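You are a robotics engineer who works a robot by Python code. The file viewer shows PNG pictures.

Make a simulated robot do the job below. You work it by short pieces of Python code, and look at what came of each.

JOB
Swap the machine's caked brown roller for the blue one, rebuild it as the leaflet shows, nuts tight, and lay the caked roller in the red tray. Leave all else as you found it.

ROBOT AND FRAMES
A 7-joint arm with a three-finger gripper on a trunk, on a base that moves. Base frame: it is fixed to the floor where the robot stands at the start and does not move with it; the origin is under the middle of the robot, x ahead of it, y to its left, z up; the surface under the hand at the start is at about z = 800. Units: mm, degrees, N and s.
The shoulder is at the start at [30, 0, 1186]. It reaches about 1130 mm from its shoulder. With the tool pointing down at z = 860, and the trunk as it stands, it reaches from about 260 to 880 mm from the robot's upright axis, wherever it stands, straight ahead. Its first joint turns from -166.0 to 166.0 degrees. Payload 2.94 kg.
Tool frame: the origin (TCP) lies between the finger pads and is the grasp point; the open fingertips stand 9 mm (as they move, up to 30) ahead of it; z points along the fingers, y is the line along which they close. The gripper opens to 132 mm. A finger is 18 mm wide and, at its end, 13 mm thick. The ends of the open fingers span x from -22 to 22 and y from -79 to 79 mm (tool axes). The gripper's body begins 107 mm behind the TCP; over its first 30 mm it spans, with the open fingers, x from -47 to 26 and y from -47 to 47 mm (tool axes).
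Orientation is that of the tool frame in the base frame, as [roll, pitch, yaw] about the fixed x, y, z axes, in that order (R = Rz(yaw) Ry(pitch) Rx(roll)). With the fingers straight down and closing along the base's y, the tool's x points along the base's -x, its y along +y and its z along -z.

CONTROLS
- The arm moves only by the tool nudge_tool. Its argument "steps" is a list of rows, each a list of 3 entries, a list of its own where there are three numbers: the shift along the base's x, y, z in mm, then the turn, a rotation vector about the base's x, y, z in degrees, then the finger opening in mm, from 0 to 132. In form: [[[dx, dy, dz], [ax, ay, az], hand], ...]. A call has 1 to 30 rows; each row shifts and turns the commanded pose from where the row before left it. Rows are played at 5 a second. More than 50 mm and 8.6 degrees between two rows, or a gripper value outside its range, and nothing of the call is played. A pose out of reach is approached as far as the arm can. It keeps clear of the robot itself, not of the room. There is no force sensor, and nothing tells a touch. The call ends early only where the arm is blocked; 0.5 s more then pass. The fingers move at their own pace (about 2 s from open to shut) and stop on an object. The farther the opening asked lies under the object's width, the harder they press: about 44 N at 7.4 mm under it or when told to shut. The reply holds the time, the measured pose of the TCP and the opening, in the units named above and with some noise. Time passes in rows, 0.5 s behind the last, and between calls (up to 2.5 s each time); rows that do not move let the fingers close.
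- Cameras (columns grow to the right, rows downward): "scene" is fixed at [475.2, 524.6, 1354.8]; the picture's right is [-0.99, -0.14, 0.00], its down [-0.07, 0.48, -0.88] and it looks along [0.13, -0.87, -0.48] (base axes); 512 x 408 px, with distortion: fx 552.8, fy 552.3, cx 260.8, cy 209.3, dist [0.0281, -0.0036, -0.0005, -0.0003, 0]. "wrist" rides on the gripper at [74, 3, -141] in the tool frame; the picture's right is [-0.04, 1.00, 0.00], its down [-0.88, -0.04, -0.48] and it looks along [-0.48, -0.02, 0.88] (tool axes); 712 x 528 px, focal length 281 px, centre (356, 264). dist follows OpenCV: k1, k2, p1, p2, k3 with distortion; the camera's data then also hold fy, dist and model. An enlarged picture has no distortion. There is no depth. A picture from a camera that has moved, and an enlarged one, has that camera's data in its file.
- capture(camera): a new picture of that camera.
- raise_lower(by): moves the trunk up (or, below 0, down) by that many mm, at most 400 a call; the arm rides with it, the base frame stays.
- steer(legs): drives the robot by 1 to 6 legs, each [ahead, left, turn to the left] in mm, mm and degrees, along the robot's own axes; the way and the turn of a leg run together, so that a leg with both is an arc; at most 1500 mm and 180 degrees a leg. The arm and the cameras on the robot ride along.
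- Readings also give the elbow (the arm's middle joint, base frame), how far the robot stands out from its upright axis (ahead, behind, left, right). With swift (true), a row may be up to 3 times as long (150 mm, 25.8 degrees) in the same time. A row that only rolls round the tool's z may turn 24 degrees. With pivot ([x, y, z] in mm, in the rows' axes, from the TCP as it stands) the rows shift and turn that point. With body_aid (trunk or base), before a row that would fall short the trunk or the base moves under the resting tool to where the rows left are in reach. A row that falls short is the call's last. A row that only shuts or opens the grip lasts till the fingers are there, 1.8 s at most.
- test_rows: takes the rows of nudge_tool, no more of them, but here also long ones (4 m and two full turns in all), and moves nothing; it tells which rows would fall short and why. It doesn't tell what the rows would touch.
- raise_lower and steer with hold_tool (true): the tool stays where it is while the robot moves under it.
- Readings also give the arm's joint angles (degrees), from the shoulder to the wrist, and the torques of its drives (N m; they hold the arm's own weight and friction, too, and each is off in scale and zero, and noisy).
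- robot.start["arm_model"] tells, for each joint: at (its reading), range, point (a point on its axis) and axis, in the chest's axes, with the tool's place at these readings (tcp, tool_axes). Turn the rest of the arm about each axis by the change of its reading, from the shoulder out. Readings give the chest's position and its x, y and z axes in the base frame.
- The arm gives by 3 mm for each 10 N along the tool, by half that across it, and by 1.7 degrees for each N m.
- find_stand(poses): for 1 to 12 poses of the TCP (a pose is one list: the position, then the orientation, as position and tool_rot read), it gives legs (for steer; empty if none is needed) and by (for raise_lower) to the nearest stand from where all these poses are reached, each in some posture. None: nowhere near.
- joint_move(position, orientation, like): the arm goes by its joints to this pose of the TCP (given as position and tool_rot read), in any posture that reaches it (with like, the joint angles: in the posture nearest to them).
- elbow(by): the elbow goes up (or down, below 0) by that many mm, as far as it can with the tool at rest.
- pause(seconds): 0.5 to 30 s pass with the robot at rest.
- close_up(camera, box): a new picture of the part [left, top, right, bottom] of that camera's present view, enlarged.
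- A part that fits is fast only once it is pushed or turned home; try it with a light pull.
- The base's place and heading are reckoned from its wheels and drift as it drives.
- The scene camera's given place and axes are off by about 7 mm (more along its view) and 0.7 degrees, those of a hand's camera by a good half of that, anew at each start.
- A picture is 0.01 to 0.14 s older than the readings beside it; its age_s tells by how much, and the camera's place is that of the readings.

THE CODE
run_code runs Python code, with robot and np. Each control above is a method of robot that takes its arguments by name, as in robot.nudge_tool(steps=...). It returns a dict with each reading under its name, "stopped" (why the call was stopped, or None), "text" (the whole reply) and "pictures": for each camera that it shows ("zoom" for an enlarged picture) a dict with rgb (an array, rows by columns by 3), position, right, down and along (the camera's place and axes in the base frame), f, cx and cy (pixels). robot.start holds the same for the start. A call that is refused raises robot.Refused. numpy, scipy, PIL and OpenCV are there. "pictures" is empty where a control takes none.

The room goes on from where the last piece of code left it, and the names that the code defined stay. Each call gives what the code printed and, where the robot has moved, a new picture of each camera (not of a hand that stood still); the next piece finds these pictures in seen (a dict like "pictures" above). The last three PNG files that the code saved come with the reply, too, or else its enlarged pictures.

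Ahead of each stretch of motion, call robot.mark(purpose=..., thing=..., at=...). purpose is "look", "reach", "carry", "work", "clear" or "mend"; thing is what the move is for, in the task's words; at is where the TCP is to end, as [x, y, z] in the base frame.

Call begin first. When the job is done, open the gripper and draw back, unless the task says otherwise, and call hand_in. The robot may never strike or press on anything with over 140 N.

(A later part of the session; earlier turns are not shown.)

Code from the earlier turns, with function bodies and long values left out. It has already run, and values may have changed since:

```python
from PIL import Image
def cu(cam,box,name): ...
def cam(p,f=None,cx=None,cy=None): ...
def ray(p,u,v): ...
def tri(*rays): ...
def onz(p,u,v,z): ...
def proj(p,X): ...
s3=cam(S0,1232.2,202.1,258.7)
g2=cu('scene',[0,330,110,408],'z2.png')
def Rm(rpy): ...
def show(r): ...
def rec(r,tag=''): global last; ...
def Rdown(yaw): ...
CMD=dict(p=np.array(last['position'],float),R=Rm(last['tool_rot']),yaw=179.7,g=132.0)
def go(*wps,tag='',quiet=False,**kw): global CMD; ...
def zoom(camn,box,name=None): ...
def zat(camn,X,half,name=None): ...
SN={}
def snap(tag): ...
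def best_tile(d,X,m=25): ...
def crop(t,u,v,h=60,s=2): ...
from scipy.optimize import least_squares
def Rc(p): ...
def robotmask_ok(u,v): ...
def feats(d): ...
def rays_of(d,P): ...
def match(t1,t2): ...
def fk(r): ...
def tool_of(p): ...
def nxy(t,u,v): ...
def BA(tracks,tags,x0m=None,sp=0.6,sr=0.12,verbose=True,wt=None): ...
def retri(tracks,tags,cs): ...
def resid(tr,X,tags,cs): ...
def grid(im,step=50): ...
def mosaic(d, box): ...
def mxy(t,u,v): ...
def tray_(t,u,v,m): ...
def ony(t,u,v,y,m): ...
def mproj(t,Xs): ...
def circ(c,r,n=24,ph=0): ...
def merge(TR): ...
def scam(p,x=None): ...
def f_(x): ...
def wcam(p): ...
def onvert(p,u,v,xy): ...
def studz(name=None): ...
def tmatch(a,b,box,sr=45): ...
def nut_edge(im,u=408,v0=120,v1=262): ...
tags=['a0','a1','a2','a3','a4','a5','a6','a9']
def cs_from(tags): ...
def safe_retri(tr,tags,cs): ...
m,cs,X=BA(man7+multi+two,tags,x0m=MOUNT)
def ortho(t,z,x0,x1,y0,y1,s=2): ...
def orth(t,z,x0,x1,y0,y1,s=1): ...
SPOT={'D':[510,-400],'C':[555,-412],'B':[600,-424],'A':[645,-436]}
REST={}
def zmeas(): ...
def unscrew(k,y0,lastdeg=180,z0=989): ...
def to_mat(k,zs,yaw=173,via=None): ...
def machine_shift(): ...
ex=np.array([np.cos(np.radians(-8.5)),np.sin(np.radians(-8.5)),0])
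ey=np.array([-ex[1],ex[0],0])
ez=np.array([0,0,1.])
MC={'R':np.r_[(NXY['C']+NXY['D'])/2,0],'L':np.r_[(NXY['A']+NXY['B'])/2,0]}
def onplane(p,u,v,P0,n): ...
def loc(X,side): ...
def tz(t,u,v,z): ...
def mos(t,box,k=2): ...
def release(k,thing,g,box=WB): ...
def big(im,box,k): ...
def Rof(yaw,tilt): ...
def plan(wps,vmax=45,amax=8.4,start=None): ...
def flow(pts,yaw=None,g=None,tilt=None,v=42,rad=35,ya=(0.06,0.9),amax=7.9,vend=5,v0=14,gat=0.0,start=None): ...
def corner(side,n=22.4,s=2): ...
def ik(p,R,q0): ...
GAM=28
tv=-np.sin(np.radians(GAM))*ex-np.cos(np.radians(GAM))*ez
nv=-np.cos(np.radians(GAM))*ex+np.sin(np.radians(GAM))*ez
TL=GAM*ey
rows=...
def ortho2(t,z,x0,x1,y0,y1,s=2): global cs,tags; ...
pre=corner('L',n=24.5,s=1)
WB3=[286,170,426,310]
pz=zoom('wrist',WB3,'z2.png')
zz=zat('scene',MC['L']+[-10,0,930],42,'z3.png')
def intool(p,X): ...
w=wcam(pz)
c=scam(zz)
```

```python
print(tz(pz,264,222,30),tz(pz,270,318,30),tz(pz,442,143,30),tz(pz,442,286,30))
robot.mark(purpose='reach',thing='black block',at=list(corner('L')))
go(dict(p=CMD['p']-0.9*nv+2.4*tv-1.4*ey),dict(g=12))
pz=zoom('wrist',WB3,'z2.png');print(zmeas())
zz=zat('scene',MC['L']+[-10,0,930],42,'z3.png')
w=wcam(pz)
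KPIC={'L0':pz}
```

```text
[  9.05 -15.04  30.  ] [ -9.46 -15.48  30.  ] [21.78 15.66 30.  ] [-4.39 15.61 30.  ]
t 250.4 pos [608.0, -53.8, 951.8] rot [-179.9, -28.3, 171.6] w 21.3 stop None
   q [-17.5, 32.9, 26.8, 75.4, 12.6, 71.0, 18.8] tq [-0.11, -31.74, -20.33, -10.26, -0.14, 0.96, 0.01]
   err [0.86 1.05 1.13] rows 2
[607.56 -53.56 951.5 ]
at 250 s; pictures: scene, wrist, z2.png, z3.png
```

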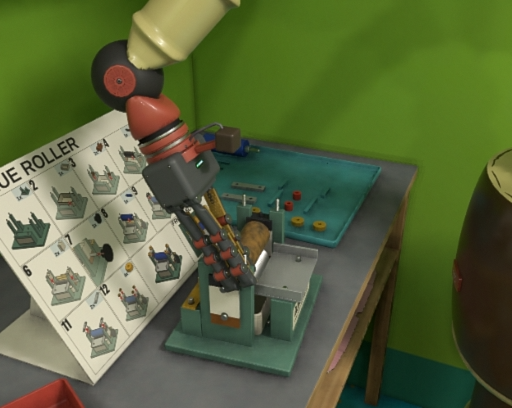

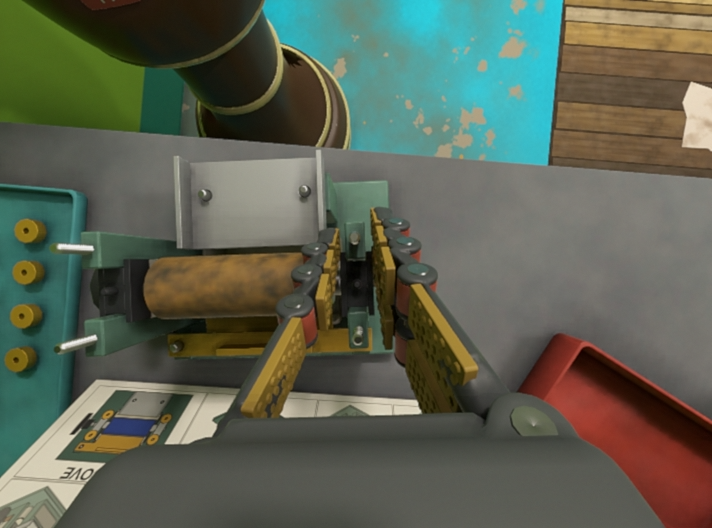

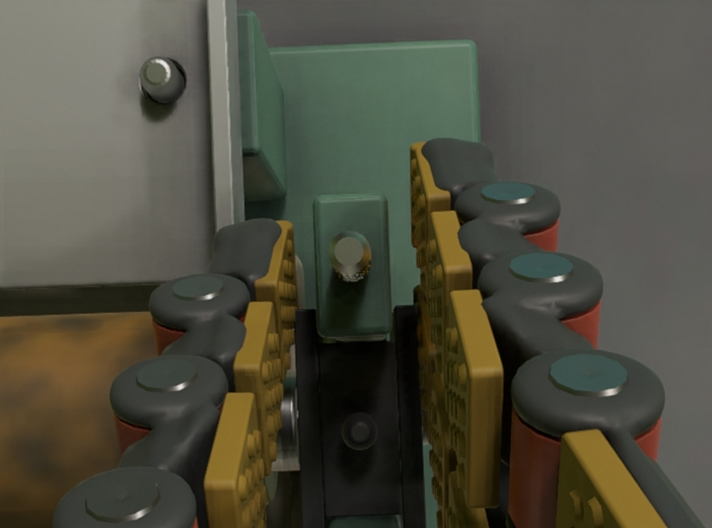

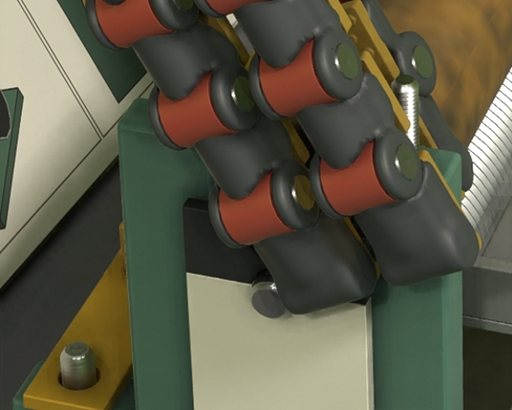

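```python
SPOT.update(kL=[555,-592],kR=[570,-660])
GK={'L':CMD['p'].copy()}
robot.mark(purpose='carry',thing='black block',at=[541,-590,842])
go(dict(p=GK['L']+[0,0,20],n=4))
pz=zoom('wrist',WB3,'z2.png');print(zmeas());KPIC['L1']=pz
zz=zat('scene',MC['L']+[-10,0,940],42,'z3.png')
```

```text
t 251.6 pos [608.3, -54.5, 971.3] rot [-179.9, -28.3, 171.6] w 21.3 stop None
   q [-17.5, 31.5, 26.1, 75.7, 12.4, 72.6, 19.2] tq [-0.04, -31.82, -21.2, -10.66, 0.03, 1.02, 0.05]
   err [1.16 0.35 0.63] rows 4
[608.34 -55.06 971.4 ]
at 252 s; pictures: scene, wrist, z2.png, z3.png
```

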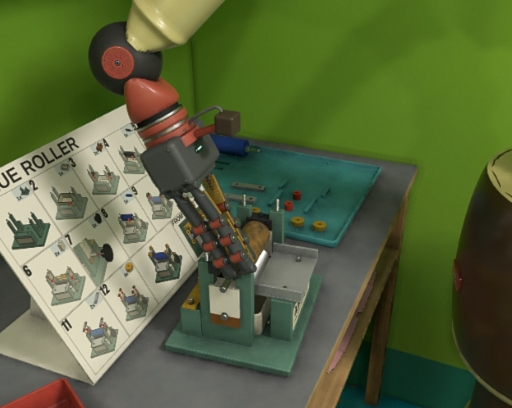

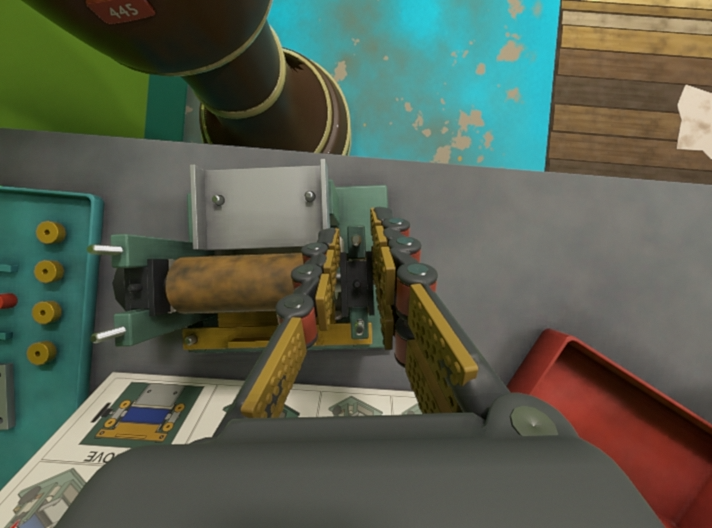

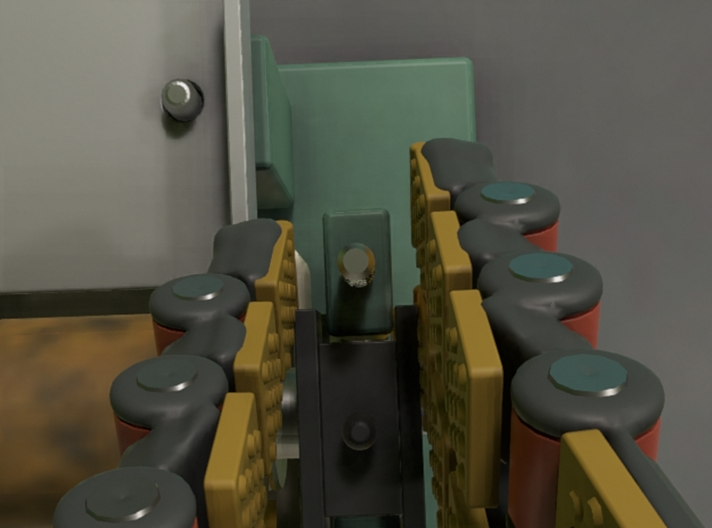

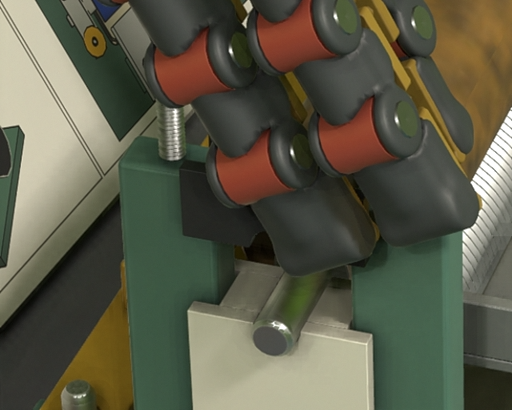

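```python
go(dict(p=GK['L']+[0,0,36],n=2),*flow([GK['L']+[0,0,85],[575,-330,1025],[541,-590,905],[541,-590,841.7]],rad=35,v=38,start=dict(CMD,p=GK['L']+[0,0,36])))
release('kL','black block',31,WB3)
zz=zat('scene',[555,-592,815],42,'z3.png')
```

```text
t 257.3 pos [541.5, -589.1, 841.5] rot [-180.0, -28.3, 171.6] w 21.3 stop None
   q [30.7, 41.7, 29.9, 71.7, -11.6, 63.3, -14.7] tq [-1.48, -33.84, -18.77, -8.03, -0.44, 1.13, 0.1]
   err [ 0.5  0.9 -0.2] rows 22
t 258.3 pos [541.2, -588.1, 841.7] rot [-180.0, -28.3, 171.6] w 31.2 stop None
   q [30.6, 41.8, 29.9, 71.7, -11.6, 63.3, -14.7] tq [-0.31, -32.81, -19.56, -8.63, -0.54, 1.16, 0.08]
   err [0.2 1.9 0. ] rows 1
[ 541.6  -588.97  840.95]
at 258 s; pictures: scene, wrist, z1.png, z3.png
```

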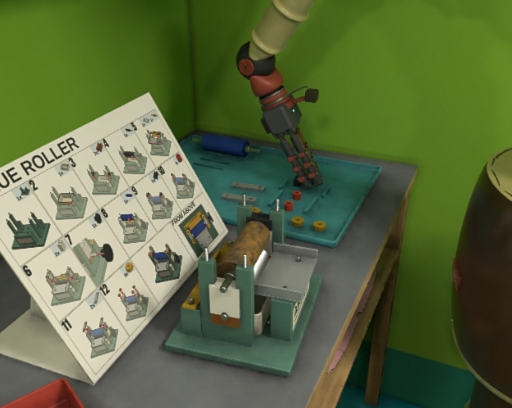

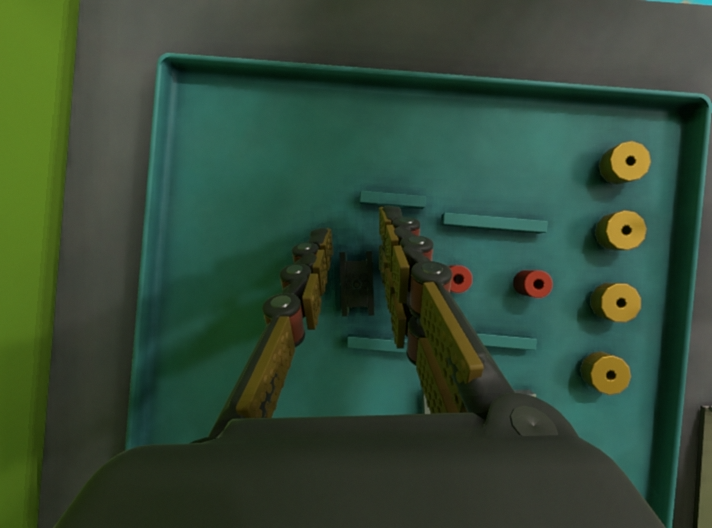

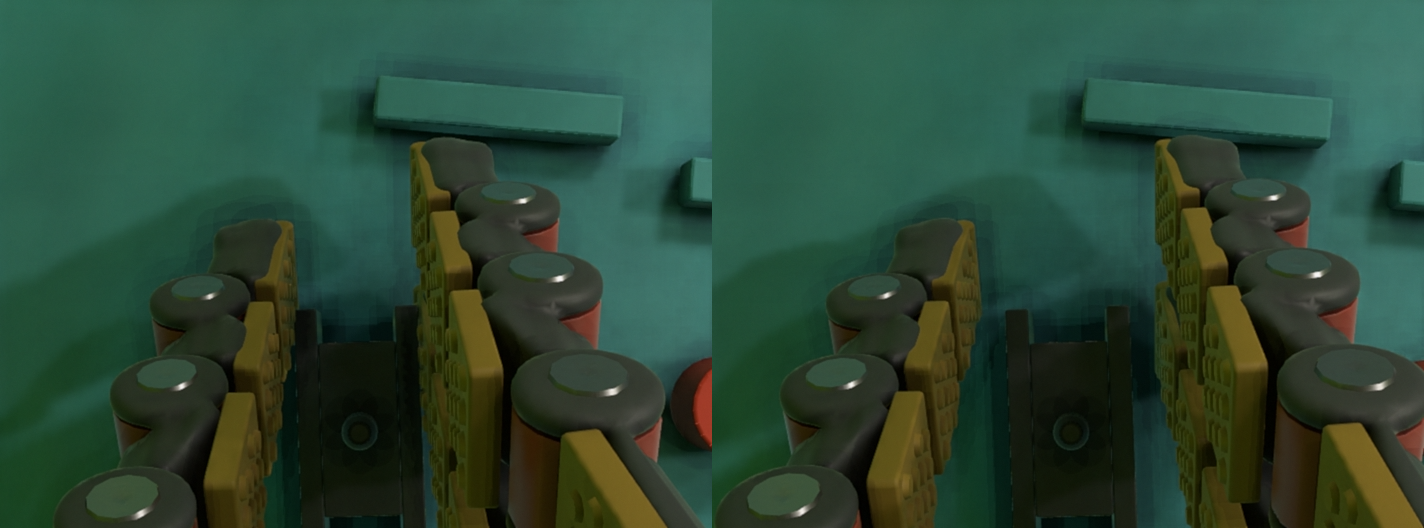

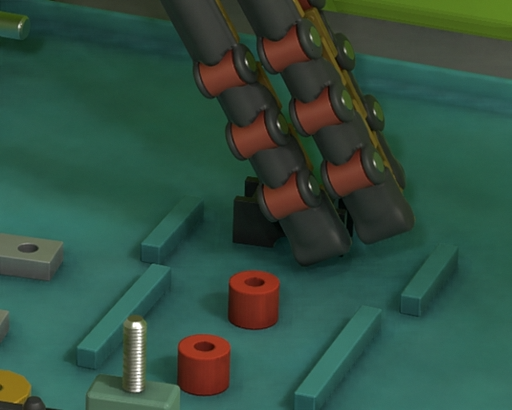

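```python
snap('h1')
pre=corner('R',n=24.5,s=1)-0.8*ex
hov=pre-80*tv
w1=flow([[541,-590,915],[575,-420,1025],hov],yaw=351.2,ya=(0.1,1.0),vend=15)
rows,c=plan(w1)
w2=[dict(p=pre-50*tv),dict(p=pre-25*tv),dict(p=pre-8*tv),dict(p=pre)]
rows2,_=plan(w2,start=c);print(len(rows),len(rows2))
t=robot.test_rows(steps=(rows+rows2)[:30])['text'];print(t)
assert 'every row' in t
robot.mark(purpose='reach',thing='black block',at=list(corner('R')))
go(*w1,*w2)
pz=zoom('wrist',WB3,'z2.png');print(zmeas(),pre);snap('h2')
zz=zat('scene',MC['R']+[-10,0,930],42,'z3.png')
```

```text
26 4
every row is in reach
t 265.5 pos [585.0, -211.7, 953.2] rot [179.7, 28.0, -8.8] w 31.2 stop None
   q [-4.0, 26.1, 29.4, 84.5, 6.1, 67.3, -171.2] tq [-0.25, -29.12, -19.23, -8.92, -0.16, 1.14, 0.01]
   err [ 1.52  0.09 -0.02] rows 30
[ 584.96 -211.73  952.8 ] [ 583.48 -211.79  953.22]
at 265 s; pictures: scene, wrist, z2.png, z3.png
```

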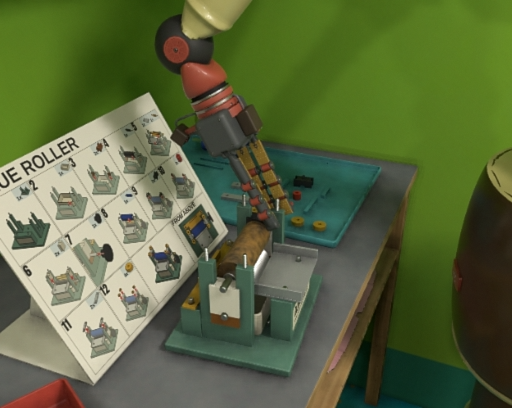

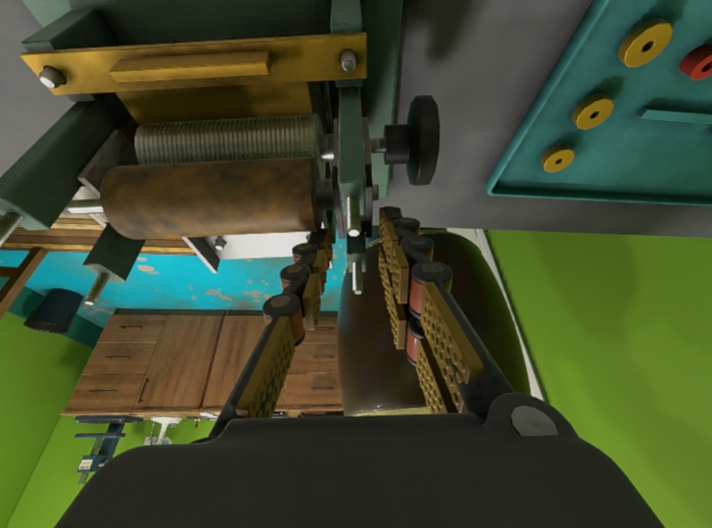

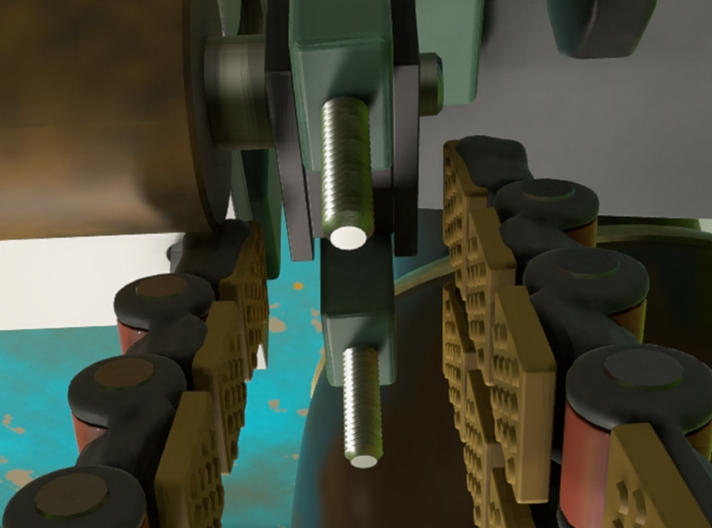

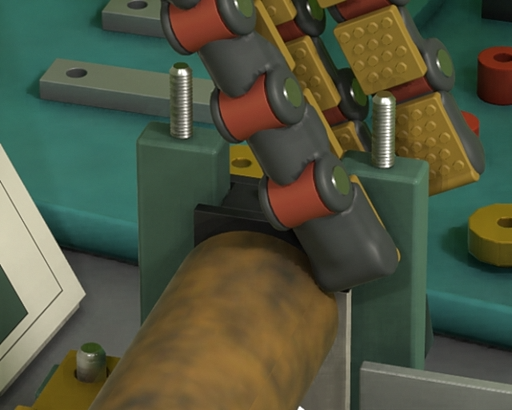

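```python
def pnp_t(p,side,pts):
    """shift of the machine (in machine axes) that best explains the picks, for the camera pose of p"""
    w=wcam(p);B=np.c_[ex,ey,ez]
    def f(x): return np.concatenate([proj(w,MC[side]+B@(np.array(m_)+x))-np.array(uv) for m_,uv in pts])
    s=least_squares(f,np.zeros(3));return s.x,np.round(s.fun,1)
x,res_=pnp_t(pz,'R',[((-21,10.5,928.8),(291,261)),((-21,-10.5,928.8),(417,256)),((21,10.5,928.8),(266,72)),((21,-10.5,928.8),(419,67)),((27,0,964.4),(348,237)),((-27,0,964.4),(364,462))])
print(x,res_)
Xc=MC['R']+np.c_[ex,ey,ez]@(np.array([-21,0,928.8])+x);print('corner in tool',intool(pz,Xc))
x2,res_=pnp_t(KPIC['L0'],'L',[((-21,-10.5,928.8),(296,310)),((-21,10.5,928.8),(417,306)),((-27,0,964.4),(348,250)),((0,0,938),(360,432)),((-38,-6,944),(314,197)),((-38,6,944),(387,195))])
print(x2,res_,intool(KPIC['L0'],MC['L']+np.c_[ex,ey,ez]@(np.array([-21,0,928.8])+x2)))
c=scam(zz);print('single back tip',[loc(onplane(c,*uv,MC['R']+ey*25,ey),'R')-[0,0,911] for uv in((325,294),(398,270),(290,232))])
```

```text
[-2.6  -0.28 -0.45] [ 2.4  0.2 -0.7 -0.3  1.  -0.4  0.4 -2.7 -1.1  3.9 -1.8 -1.7]
corner in tool [ 3.61  0.4  25.33]
[-2.21  0.31 -0.6 ] [-0.6 -1.1 -0.4 -1.6  1.5  3.  -0.6 -0.1 -1.4  0.   1.1 -0.9] [-4.71  0.26 23.61]
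single back tip [array([-18.21,  25.  ,   7.27]), array([-37.29,  25.  ,  17.68]), array([-8.9 , 25.  , 23.94])]
at 265 s; pictures: none, as the robot has not moved
```

```python
go(dict(p=CMD['p']+0.8*nv+1.8*tv-0.3*ey),dict(g=12))
pz=zoom('wrist',WB3,'z1.png');print(zmeas());KPIC['R0']=pz
GK['R']=CMD['p'].copy()
assert 20<last['gripper_width']<22.5
robot.mark(purpose='carry',thing='black block',at=[560,-650,842])
go(dict(p=GK['R']+[0,0,20],n=4))
pz=zoom('wrist',WB3,'z2.png');print(zmeas());KPIC['R1']=pz
zz=zat('scene',MC['R']+[-10,0,940],42,'z3.png')
```

```text
t 266.8 pos [582.9, -212.0, 953.0] rot [179.5, 27.9, -8.9] w 21.2 stop None
   q [-4.1, 26.0, 29.5, 84.7, 5.9, 67.1, -171.0] tq [-1.8, -29.3, -18.45, -7.95, 0.34, 1.57, 0.08]
   err [ 0.99 -0.14  1.  ] rows 2
[ 583.83 -211.33  952.46]
t 268.0 pos [583.1, -212.3, 972.7] rot [179.6, 27.8, -8.9] w 21.2 stop None
   q [-4.0, 24.3, 28.8, 85.3, 5.9, 68.6, -170.9] tq [-0.74, -27.88, -17.71, -7.25, 0.05, 2.28, -0.04]
   err [ 1.19 -0.44  0.7 ] rows 4
[ 583.7  -212.23  972.26]
at 268 s; pictures: scene, wrist, z1.png, z2.png, z3.png
```

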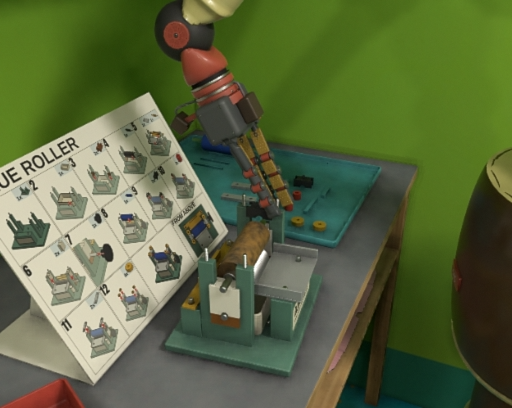

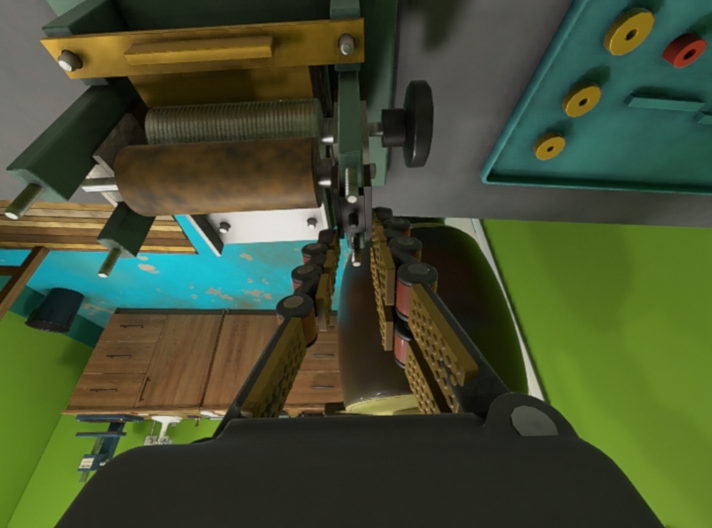

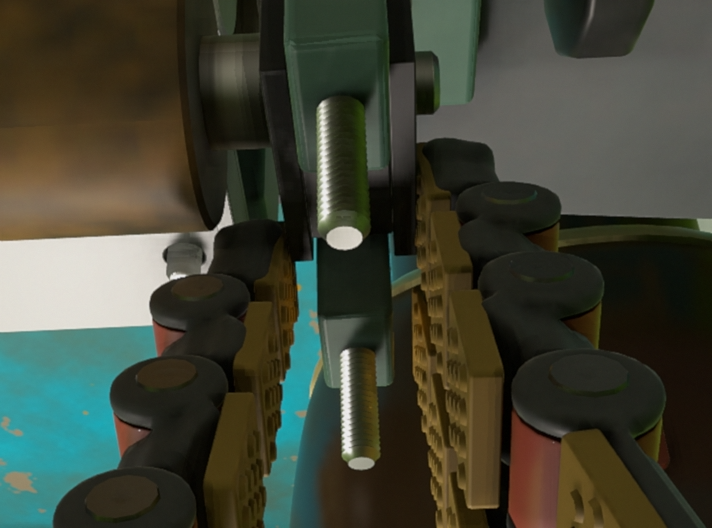

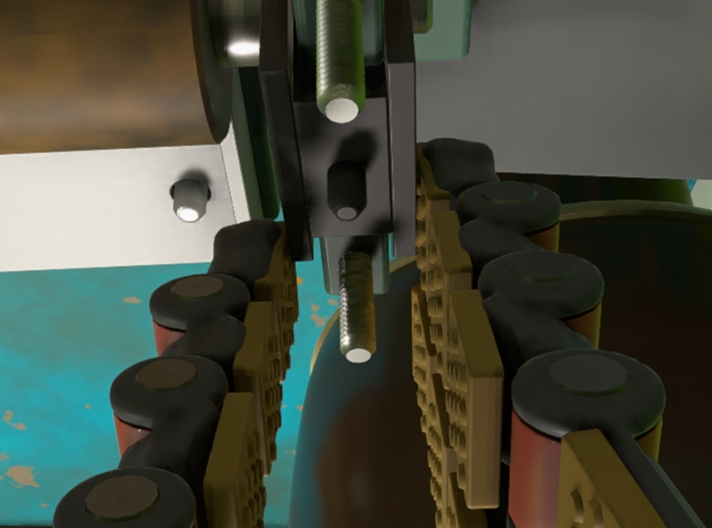

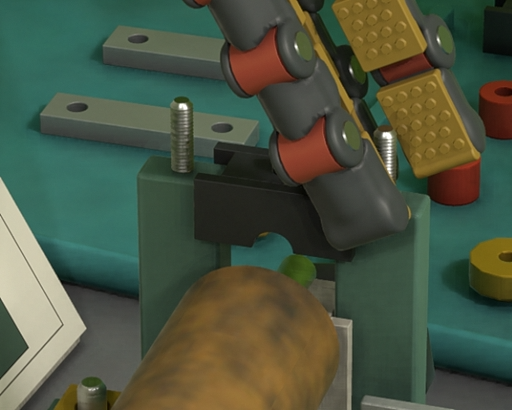

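```python
PSI=-45;Rz_=Rm([0,0,PSI]);axk=Rz_@ex
SPOT['kR']=[492,-482]
pk=np.r_[SPOT['kR'],0]-16*axk+[0,0,802+(952.4-911)-0.7]
st=dict(CMD,p=GK['R']+[0,0,36])
w=[dict(p=GK['R']+[0,0,36],n=2),dict(p=GK['R']+[0,0,72],n=2)]
st=dict(CMD,p=GK['R']+[0,0,72])
w+=flow([[545,-320,1025],[*pk[:2],905],pk],yaw=351.2+PSI,tilt=Rz_@TL,ya=(0.0,0.5),v=36,start=st)
rows,_=plan(w);t=robot.test_rows(steps=rows)['text'];print(len(rows),t);assert 'every row' in t
robot.mark(purpose='carry',thing='black block',at=list(pk))
go(*w)
release('kR','black block',31,WB3);REST['kR']['tilt']=CMD['tilt'].copy()
zz=zat('scene',[492,-482,815],42,'z3.png')
```

```text
17 every row is in reach
t 272.4 pos [483.9, -468.7, 843.7] rot [179.7, 27.9, -53.6] w 21.2 stop None
   q [33.0, 29.4, 37.4, 88.5, 11.9, 51.5, -169.3] tq [0.34, -27.38, -17.53, -5.87, -0.01, 1.22, 0.06]
   err [1.42 0.44 1.  ] rows 17
t 273.2 pos [483.6, -468.7, 843.2] rot [179.8, 28.0, -53.6] w 31.0 stop None
   q [33.0, 29.5, 37.4, 88.5, 12.0, 51.6, -169.3] tq [-0.24, -27.44, -17.58, -5.97, -0.17, 1.13, 0.07]
   err [1.12 0.44 0.5 ] rows 1
[ 484.05 -467.79  842.65]
at 273 s; pictures: scene, wrist, z1.png, z3.png
```

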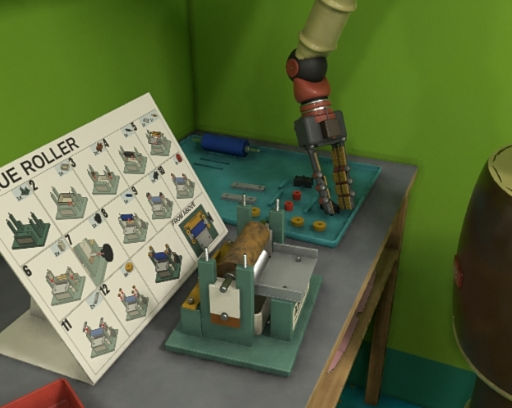

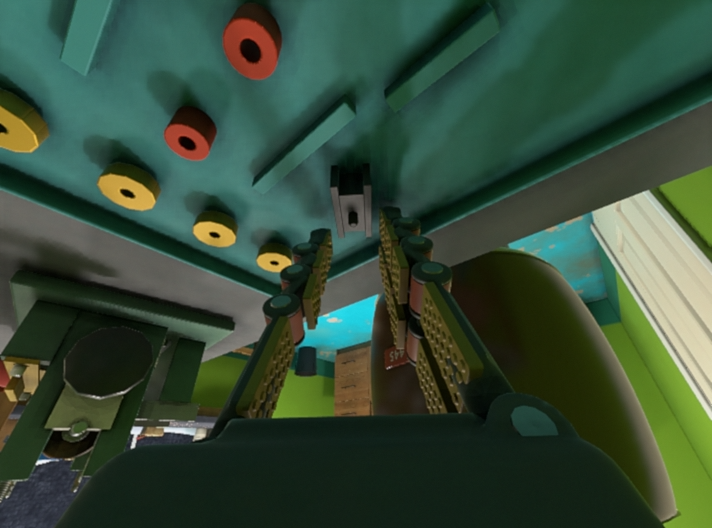

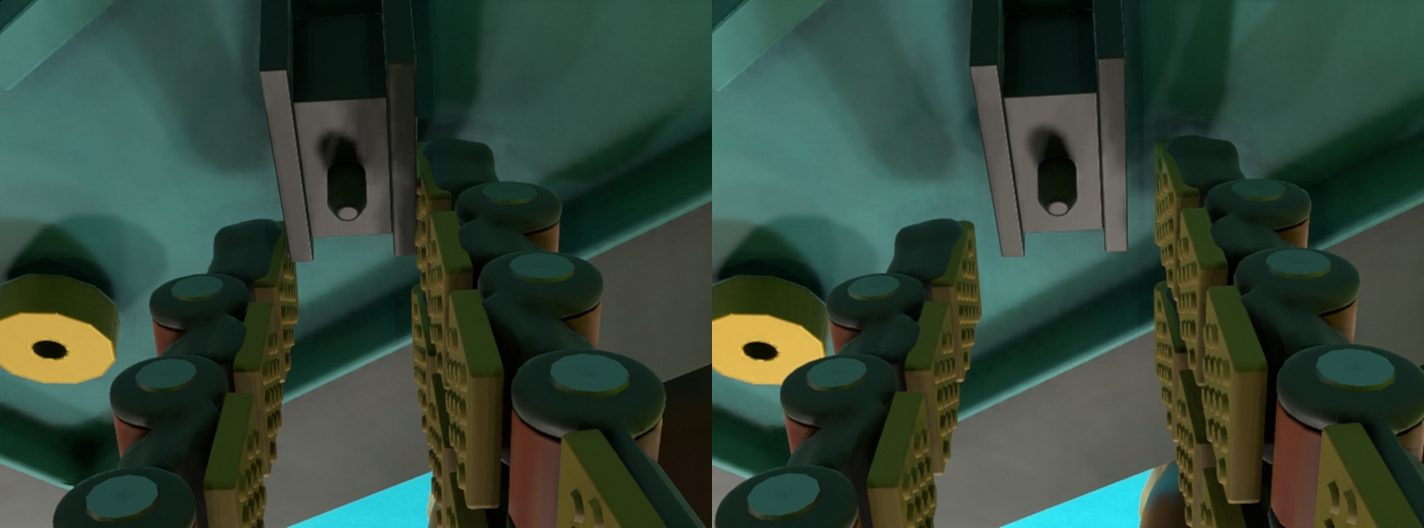

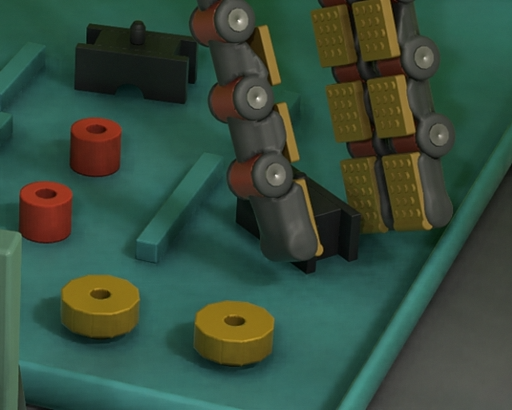

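```python
Image.fromarray(grid(mosaic(SN['f2'],[460,225,700,405]))).save('z1.png')
Image.fromarray(grid(mosaic(SN['f1'],[550,210,712,390]))).save('z2.png')
a=grid(mosaic(SN['e5'],[70,280,230,456]));b=grid(mosaic(SN['e1'],[0,280,130,456]))
Image.fromarray(np.hstack([a,b])).save('z3.png')
```

```text
at 273 s; pictures: z1.png, z2.png, z3.png
```

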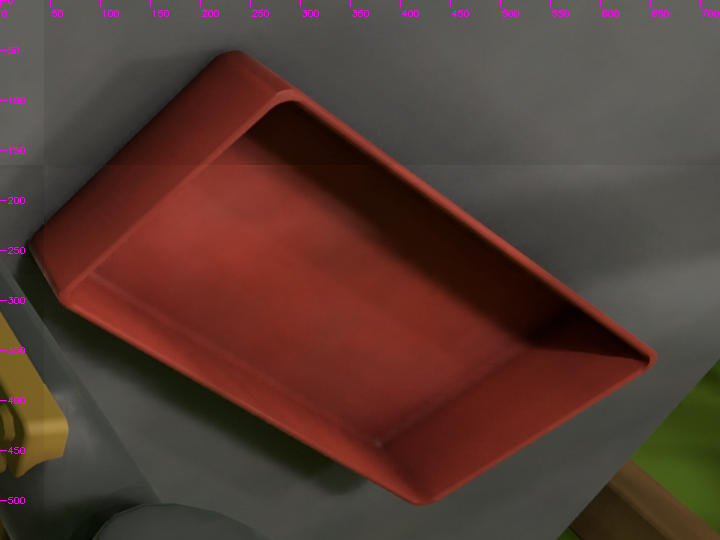

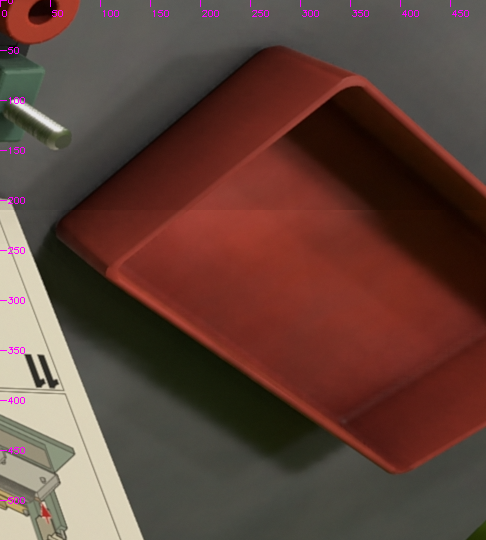

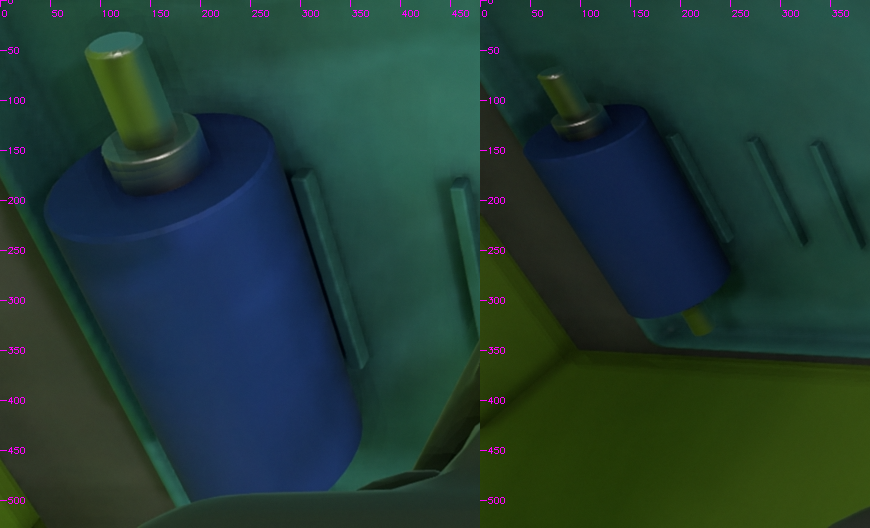

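```python
def mray(t,o,u,v):
    w=wcam(SN[t]['full']);return ray(w,o[0]+(u+.5)/3,o[1]+(v+.5)/3)
def mz(t,o,u,v,z):
    a,d=mray(t,o,u,v);return a+d*(z-a[2])/d[2]
o2,o1=(460,225),(550,210)
for a,b in(((289,93),(352,78)),((63,298),(108,272)),((423,503),(399,472)),((232,52),(275,47)),((28,245),(56,228)),((378,443),(343,423))):
    print(tri(mray('f2',o2,*a),mray('f1',o1,*b)))
print('with scene',tri(mray('f2',o2,63,298),ray(scam(g2),290,252)))
for z in(835,840):
    Cn=np.array([mz('f2',o2,*uv,z) for uv in((289,90),(58,298),(423,506),(658,357))]);print(Cn,Cn.mean(0),np.linalg.norm(Cn-np.roll(Cn,1,0),axis=1))
print('blue near end',tri(mray('e5',(70,280),113,44),mray('e1',(0,280),70,75),ray(scam(s3),196,128)))
print('blue near face',tri(mray('e5',(70,280),160,178),mray('e1',(0,280),107,131)))
print('far end',mz('e1',(0,280),221,331,824),onz(scam(s3),51,103,824),tri(mray('e1',(0,280),221,331),ray(scam(s3),51,103)))
```

```text
(array([726.81, 148.91, 835.55]), [0.5470760897188586, 0.5470760897188888])
(array([810.15,  70.3 , 835.3 ]), [0.37527268220301746, 0.37527268220298154])
(array([972.61, 244.89, 838.13]), [0.058869825386237, 0.05886982538660352])
(array([725.4 , 147.21, 802.05]), [0.3019030107286945, 0.3019030107289441])
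(array([805.97,  67.02, 803.45]), [0.4482562760011357, 0.4482562760007629])
(array([972.29, 247.91, 803.6 ]), [0.3850849579700583, 0.3850849579703726])
with scene (array([811.6 ,  70.89, 834.17]), [0.09556828641647652, 0.09556828641652063])
[[726.53 149.33 835.  ]
 [810.55  68.49 835.  ]
 [979.97 248.75 835.  ]
 [894.   328.07 835.  ]] [852.76 198.66 835.  ] [244.93 116.6  247.38 116.97]
[[723.31 145.87 840.  ]
 [805.81  66.51 840.  ]
 [972.14 243.47 840.  ]
 [887.73 321.34 840.  ]] [847.25 194.3  840.  ] [240.47 114.47 242.87 114.84]
blue near end (array([ 680.44, -724.74,  822.19]), [2.5985709331491003, 0.7919908721413377, 2.447018625042412])
blue near face (array([ 715.63, -735.51,  821.35]), [0.17131267179914428, 0.17131267179935225])
far end [ 861.49 -775.24  824.  ] [ 861.99 -772.22  824.  ] (array([ 864.38, -780.29,  820.89]), [0.2146550499434224, 0.21465504994345827])
at 273 s; pictures: none, as the robot has not moved
```

```python
RC=(MC['L']+MC['R'])/2-0.5*ex
at_=np.array([np.cos(np.radians(46.9)),np.sin(np.radians(46.9)),0]);TC=np.array([851,197,0.])
gr=RC-18*ey+[0,0,932]
pt_=TC-(18+12)*at_+[0,0,846.5]
rows,c=plan([dict(p=gr+[0,0,100],tilt=[0,0,0],yaw=261.5,v=2000,a=400),dict(p=pt_+[-40,-30,130],yaw=226.9,v=2000,a=400),dict(p=pt_+[0,0,70],v=2000),dict(p=pt_,v=2000)]);t=robot.test_rows(steps=rows)['text'];print(pt_,t)
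assert 'every row' in t
robot.mark(purpose='reach',thing='caked brown roller',at=list(gr))
go(*flow([[*CMD['p'][:2],915],[550,-320,1030],[*gr[:2],1030],gr],yaw=261.5,tilt=[0,0,0],g=60,gat=0.2,ya=(0.12,0.65)))
pz=zoom('wrist',[236,140,476,340],'z2.png');print(zmeas(),gr)
zz=zat('scene',RC+[0,0,925],60,'z3.png')
```

```text
[830.5 175.1 846.5] every row is in reach
t 277.6 pos [609.2, -152.4, 932.6] rot [179.9, 0.0, -98.0] w 59.9 stop None
   q [-13.3, 13.9, 35.4, 96.5, 0.2, 34.1, -69.0] tq [0.02, -23.44, -18.32, -8.7, -0.34, 0.12, 0.06]
   err [1.06 0.33 0.6 ] rows 16
[ 609.23 -152.25  932.5 ] [ 608.14 -152.73  932.  ]
at 278 s; pictures: scene, wrist, z2.png, z3.png
```

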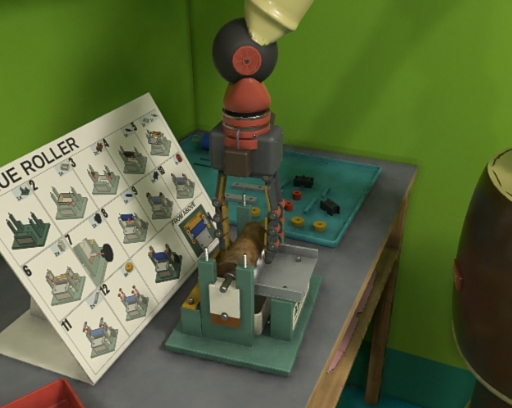

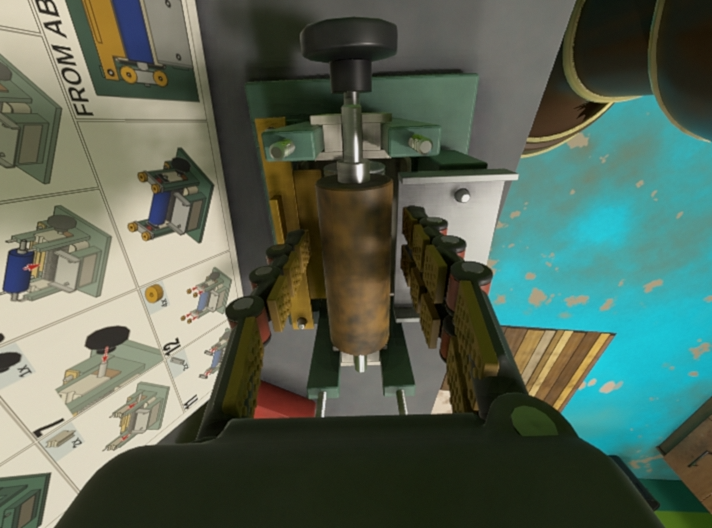

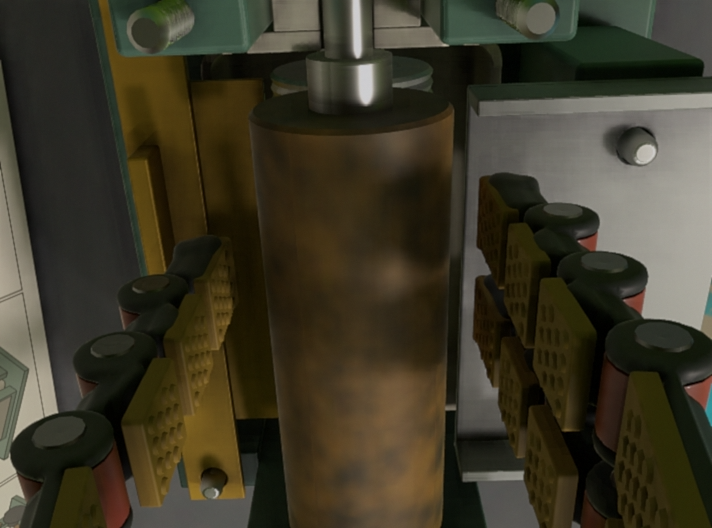

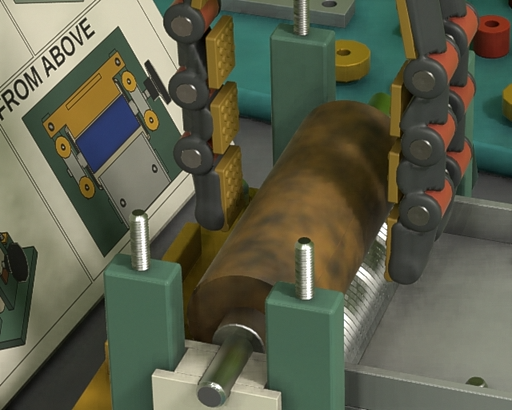

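```python
go(dict(p=CMD['p']-0.7*ex,yaw=261.2),dict(g=33))
snap('i0');RP={'seat':zoom('wrist',[256,100,456,400],'z1.png')};print(zmeas())
GR=CMD['p'].copy()
robot.mark(purpose='carry',thing='caked brown roller',at=list(pt_))
go(dict(p=GR+[0,0,12],n=2),dict(p=GR+[0,0,42],n=2),dict(p=GR+[0,0,85],n=2))
RP['up']=zoom('wrist',[256,100,456,400],'z2.png');print(zmeas());snap('i1')
zz=zat('scene',RC+[0,0,950],75,'z3.png')
```

```text
t 279.1 pos [606.9, -151.9, 932.7] rot [179.8, -0.1, -98.5] w 43.4 stop None
   q [-13.3, 13.9, 35.4, 96.5, 0.1, 34.1, -68.5] tq [-0.13, -24.12, -18.62, -9.42, -0.37, 0.02, 0.07]
   err [-0.55  0.72  0.7 ] rows 2
[ 608.14 -152.1   932.35]
t 280.8 pos [606.8, -151.2, 1016.7] rot [179.8, -0.2, -98.5] w 43.4 stop None
   q [-13.3, 7.9, 31.1, 97.7, -0.1, 43.4, -68.3] tq [0.33, -24.55, -21.17, -12.57, -0.38, 0.11, 0.02]
   err [-0.65  1.42 -0.3 ] rows 6
[ 607.8  -152.36 1016.57]
at 281 s; pictures: scene, wrist, z1.png, z2.png, z3.png
```

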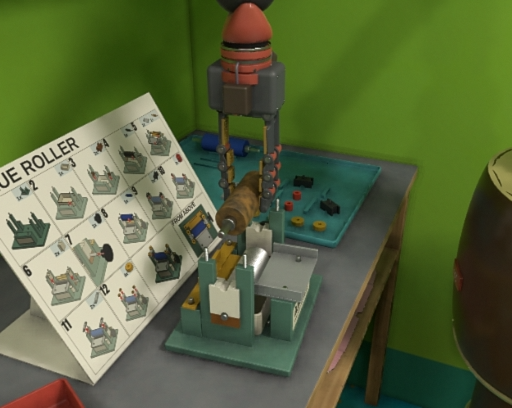

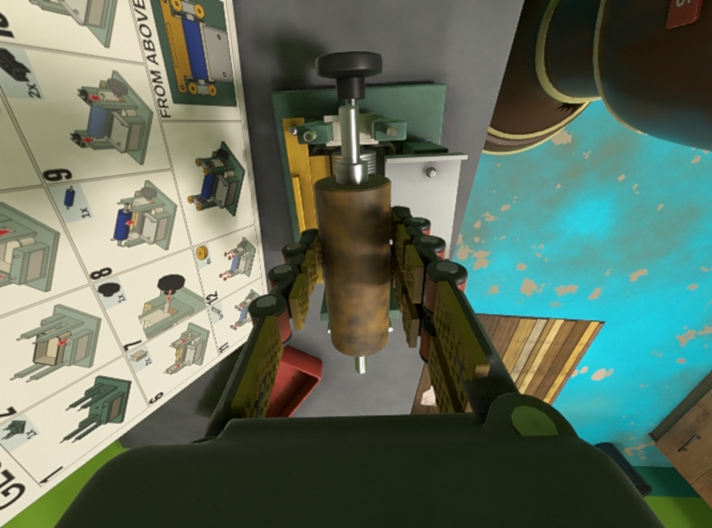

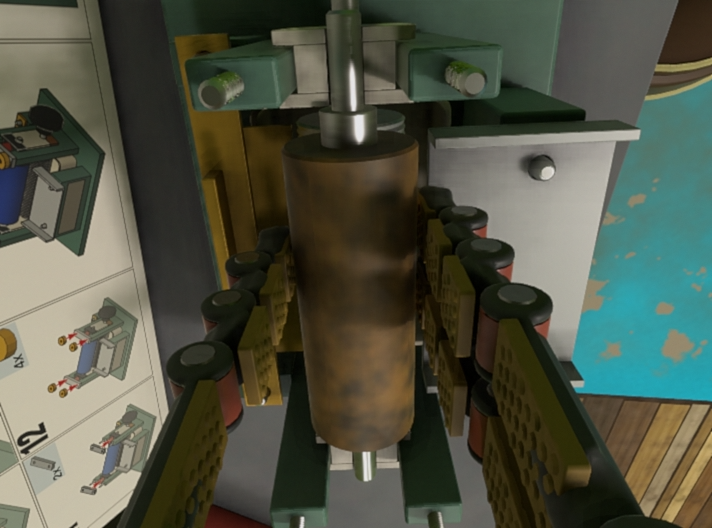

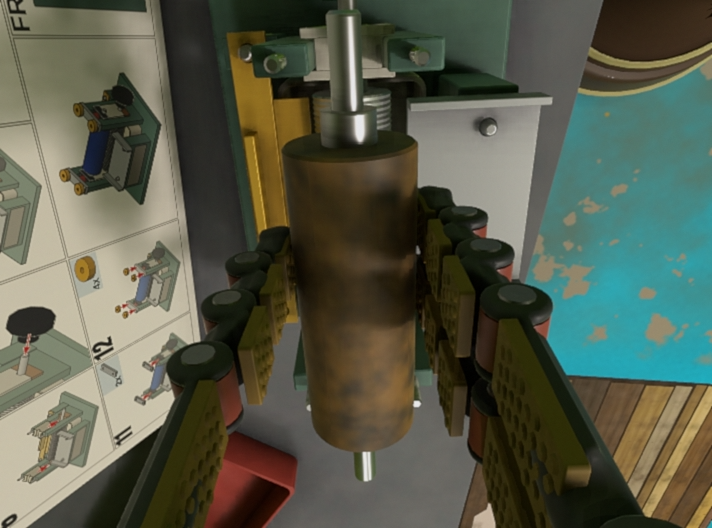

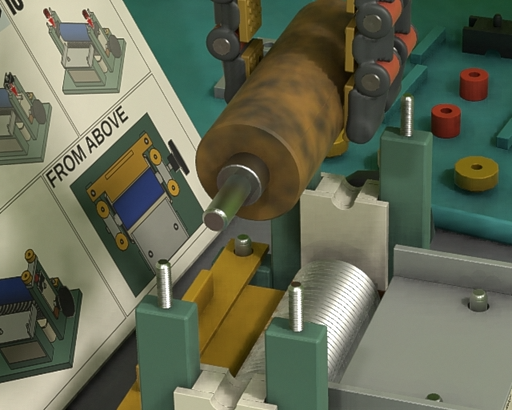

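```python
w=flow([[625,0,1022],[760,140,985],[*pt_[:2],935],[*pt_[:2],890]],yaw=226.9,v=38,rad=50,ya=(0.15,0.8),vend=10)
rows,_=plan(w);t=robot.test_rows(steps=rows)['text'];print(len(rows),t);assert 'every row' in t
go(*w)
pz=zoom('wrist',[206,100,506,420],'z2.png');print(zmeas(),last['chest position'],last['robot x, y, heading'])
```

```text
15 every row is in reach
t 285.1 pos [832.0, 175.8, 888.8] rot [179.7, -0.4, -132.7] w 43.4 stop None
   q [-31.5, 74.2, 4.9, 28.8, 0.1, 72.1, -16.0] tq [0.02, -47.5, -27.41, -15.33, -0.2, 0.1, 0.08]
   err [ 1.5  0.7 -1.2] rows 15
[832.1  175.81 888.67] [79.1, -264.2, 1190.2] [70.3, -269.2, -0.1]
at 285 s; pictures: scene, wrist, z2.png
```

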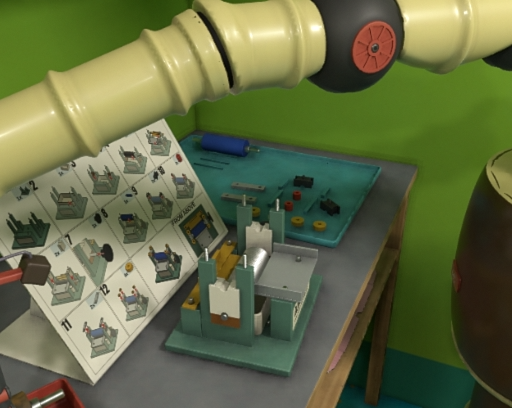

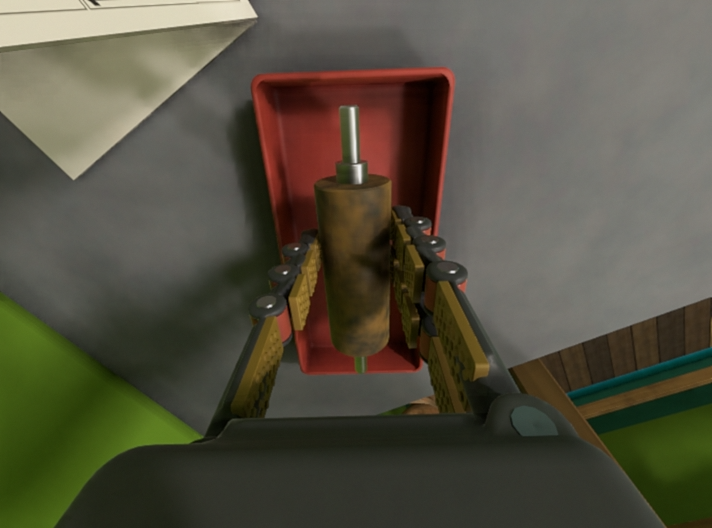

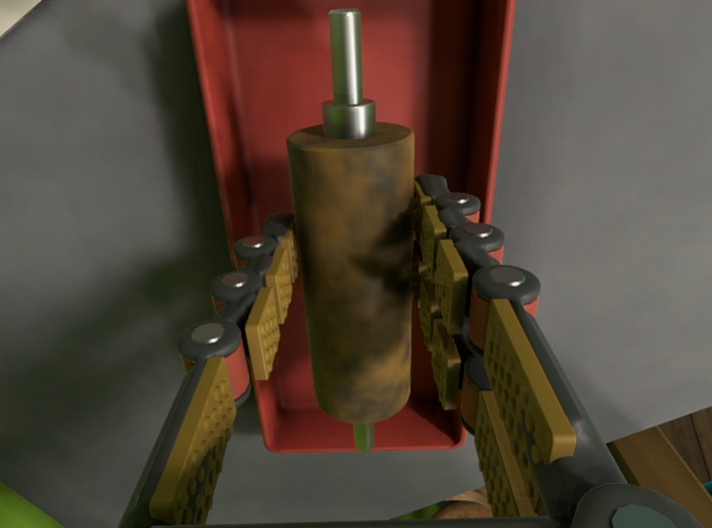

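```python
full=robot.capture(camera='wrist')['pictures']['wrist'];w=wcam(full)
Cn=[intool(full,onz(w,*uv,836)) for uv in((252,74),(454,67),(300,374),(424,372))];print(np.array(Cn))
e=intool(full,onz(w,349,107,868));print('roller end',e)
assert Cn[0][0]-e[0]>8
go(dict(p=[*pt_[:2],868]),dict(p=[*pt_[:2],853]),dict(p=[*pt_[:2],847]))
robot.mark(purpose='clear',thing='caked brown roller',at=[*pt_[:2],930])
go(dict(g=60))
pz=zoom('wrist',[206,100,506,420],'z2.png');print(zmeas())
```

```text
[[  96.75  -55.45   53.25]
 [  95.39   60.5    53.56]
 [-151.09  -61.29   51.05]
 [-153.95   61.62   51.37]]
roller end [77.57  0.09 21.23]
t 286.4 pos [833.1, 174.6, 847.3] rot [179.7, -0.4, -132.7] w 43.4 stop None
   q [-31.5, 78.2, 4.7, 26.8, 0.1, 70.3, -16.0] tq [-0.52, -47.74, -27.38, -15.16, -0.26, 0.08, 0.07]
   err [ 2.6 -0.5  0.3] rows 3
t 287.8 pos [832.3, 175.6, 846.6] rot [179.7, -0.5, -132.7] w 59.5 stop None
   q [-31.5, 79.3, 3.8, 25.8, 0.1, 71.1, -16.0] tq [-0.69, -43.96, -24.86, -13.4, -0.24, 0.25, 0.05]
   err [ 1.8  0.5 -0.4] rows 1
[832.6  175.85 846.89]
at 288 s; pictures: scene, wrist, z2.png
```

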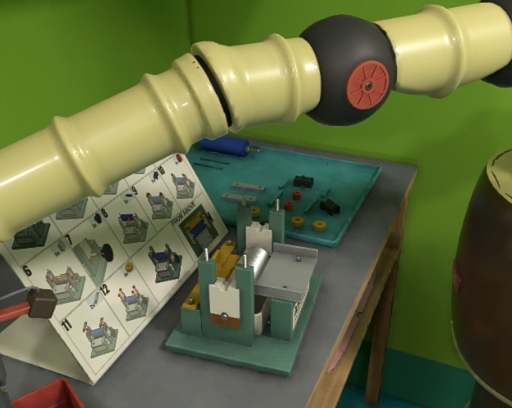

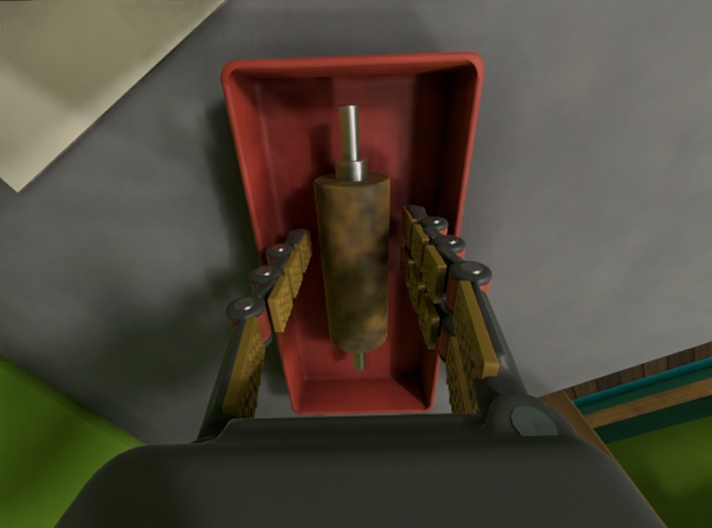

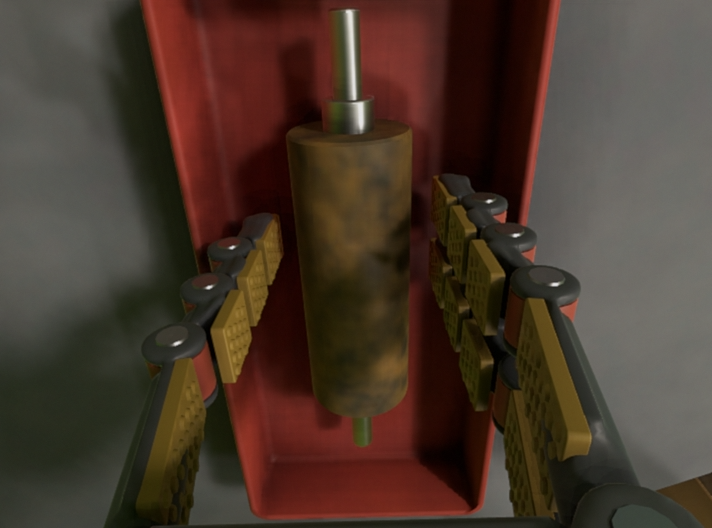

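```python
ab=np.array([np.cos(np.radians(-15.3)),np.sin(np.radians(-15.3)),0]);BC=np.array([771.5,-750,0.])
gb=BC-18*ab+[0,0,845]
w=flow([[*pt_[:2],925],[700,90,1030],[600,-130,1045],[620,-440,1020],[*gb[:2],935],[*gb[:2],893]],yaw=164.7,v=48,rad=70,ya=(0.1,0.8),vend=10)
rows,_=plan(w);t=robot.test_rows(steps=rows[:30])['text'];print(len(rows),t);assert 'every row' in t
robot.mark(purpose='reach',thing='blue roller',at=list(gb))
go(*w)
pz=zoom('wrist',[256,100,456,400],'z2.png');print(zmeas(),last['chest position']);snap('j0')
zz=zat('scene',BC+[0,0,845],50,'z3.png')
```

```text
28 every row is in reach
t 294.6 pos [756.6, -744.0, 895.3] rot [-180.0, -0.1, 165.2] w 59.5 stop None
   q [35.8, 59.3, 15.2, 44.3, 0.2, 61.0, -21.3] tq [0.07, -40.53, -24.12, -13.65, -0.28, 0.19, 0.01]
   err [2.46 1.25 2.3 ] rows 28
[ 755.53 -743.83  894.23] [77.5, -274.2, 1196.6]
at 295 s; pictures: scene, wrist, z2.png, z3.png
```

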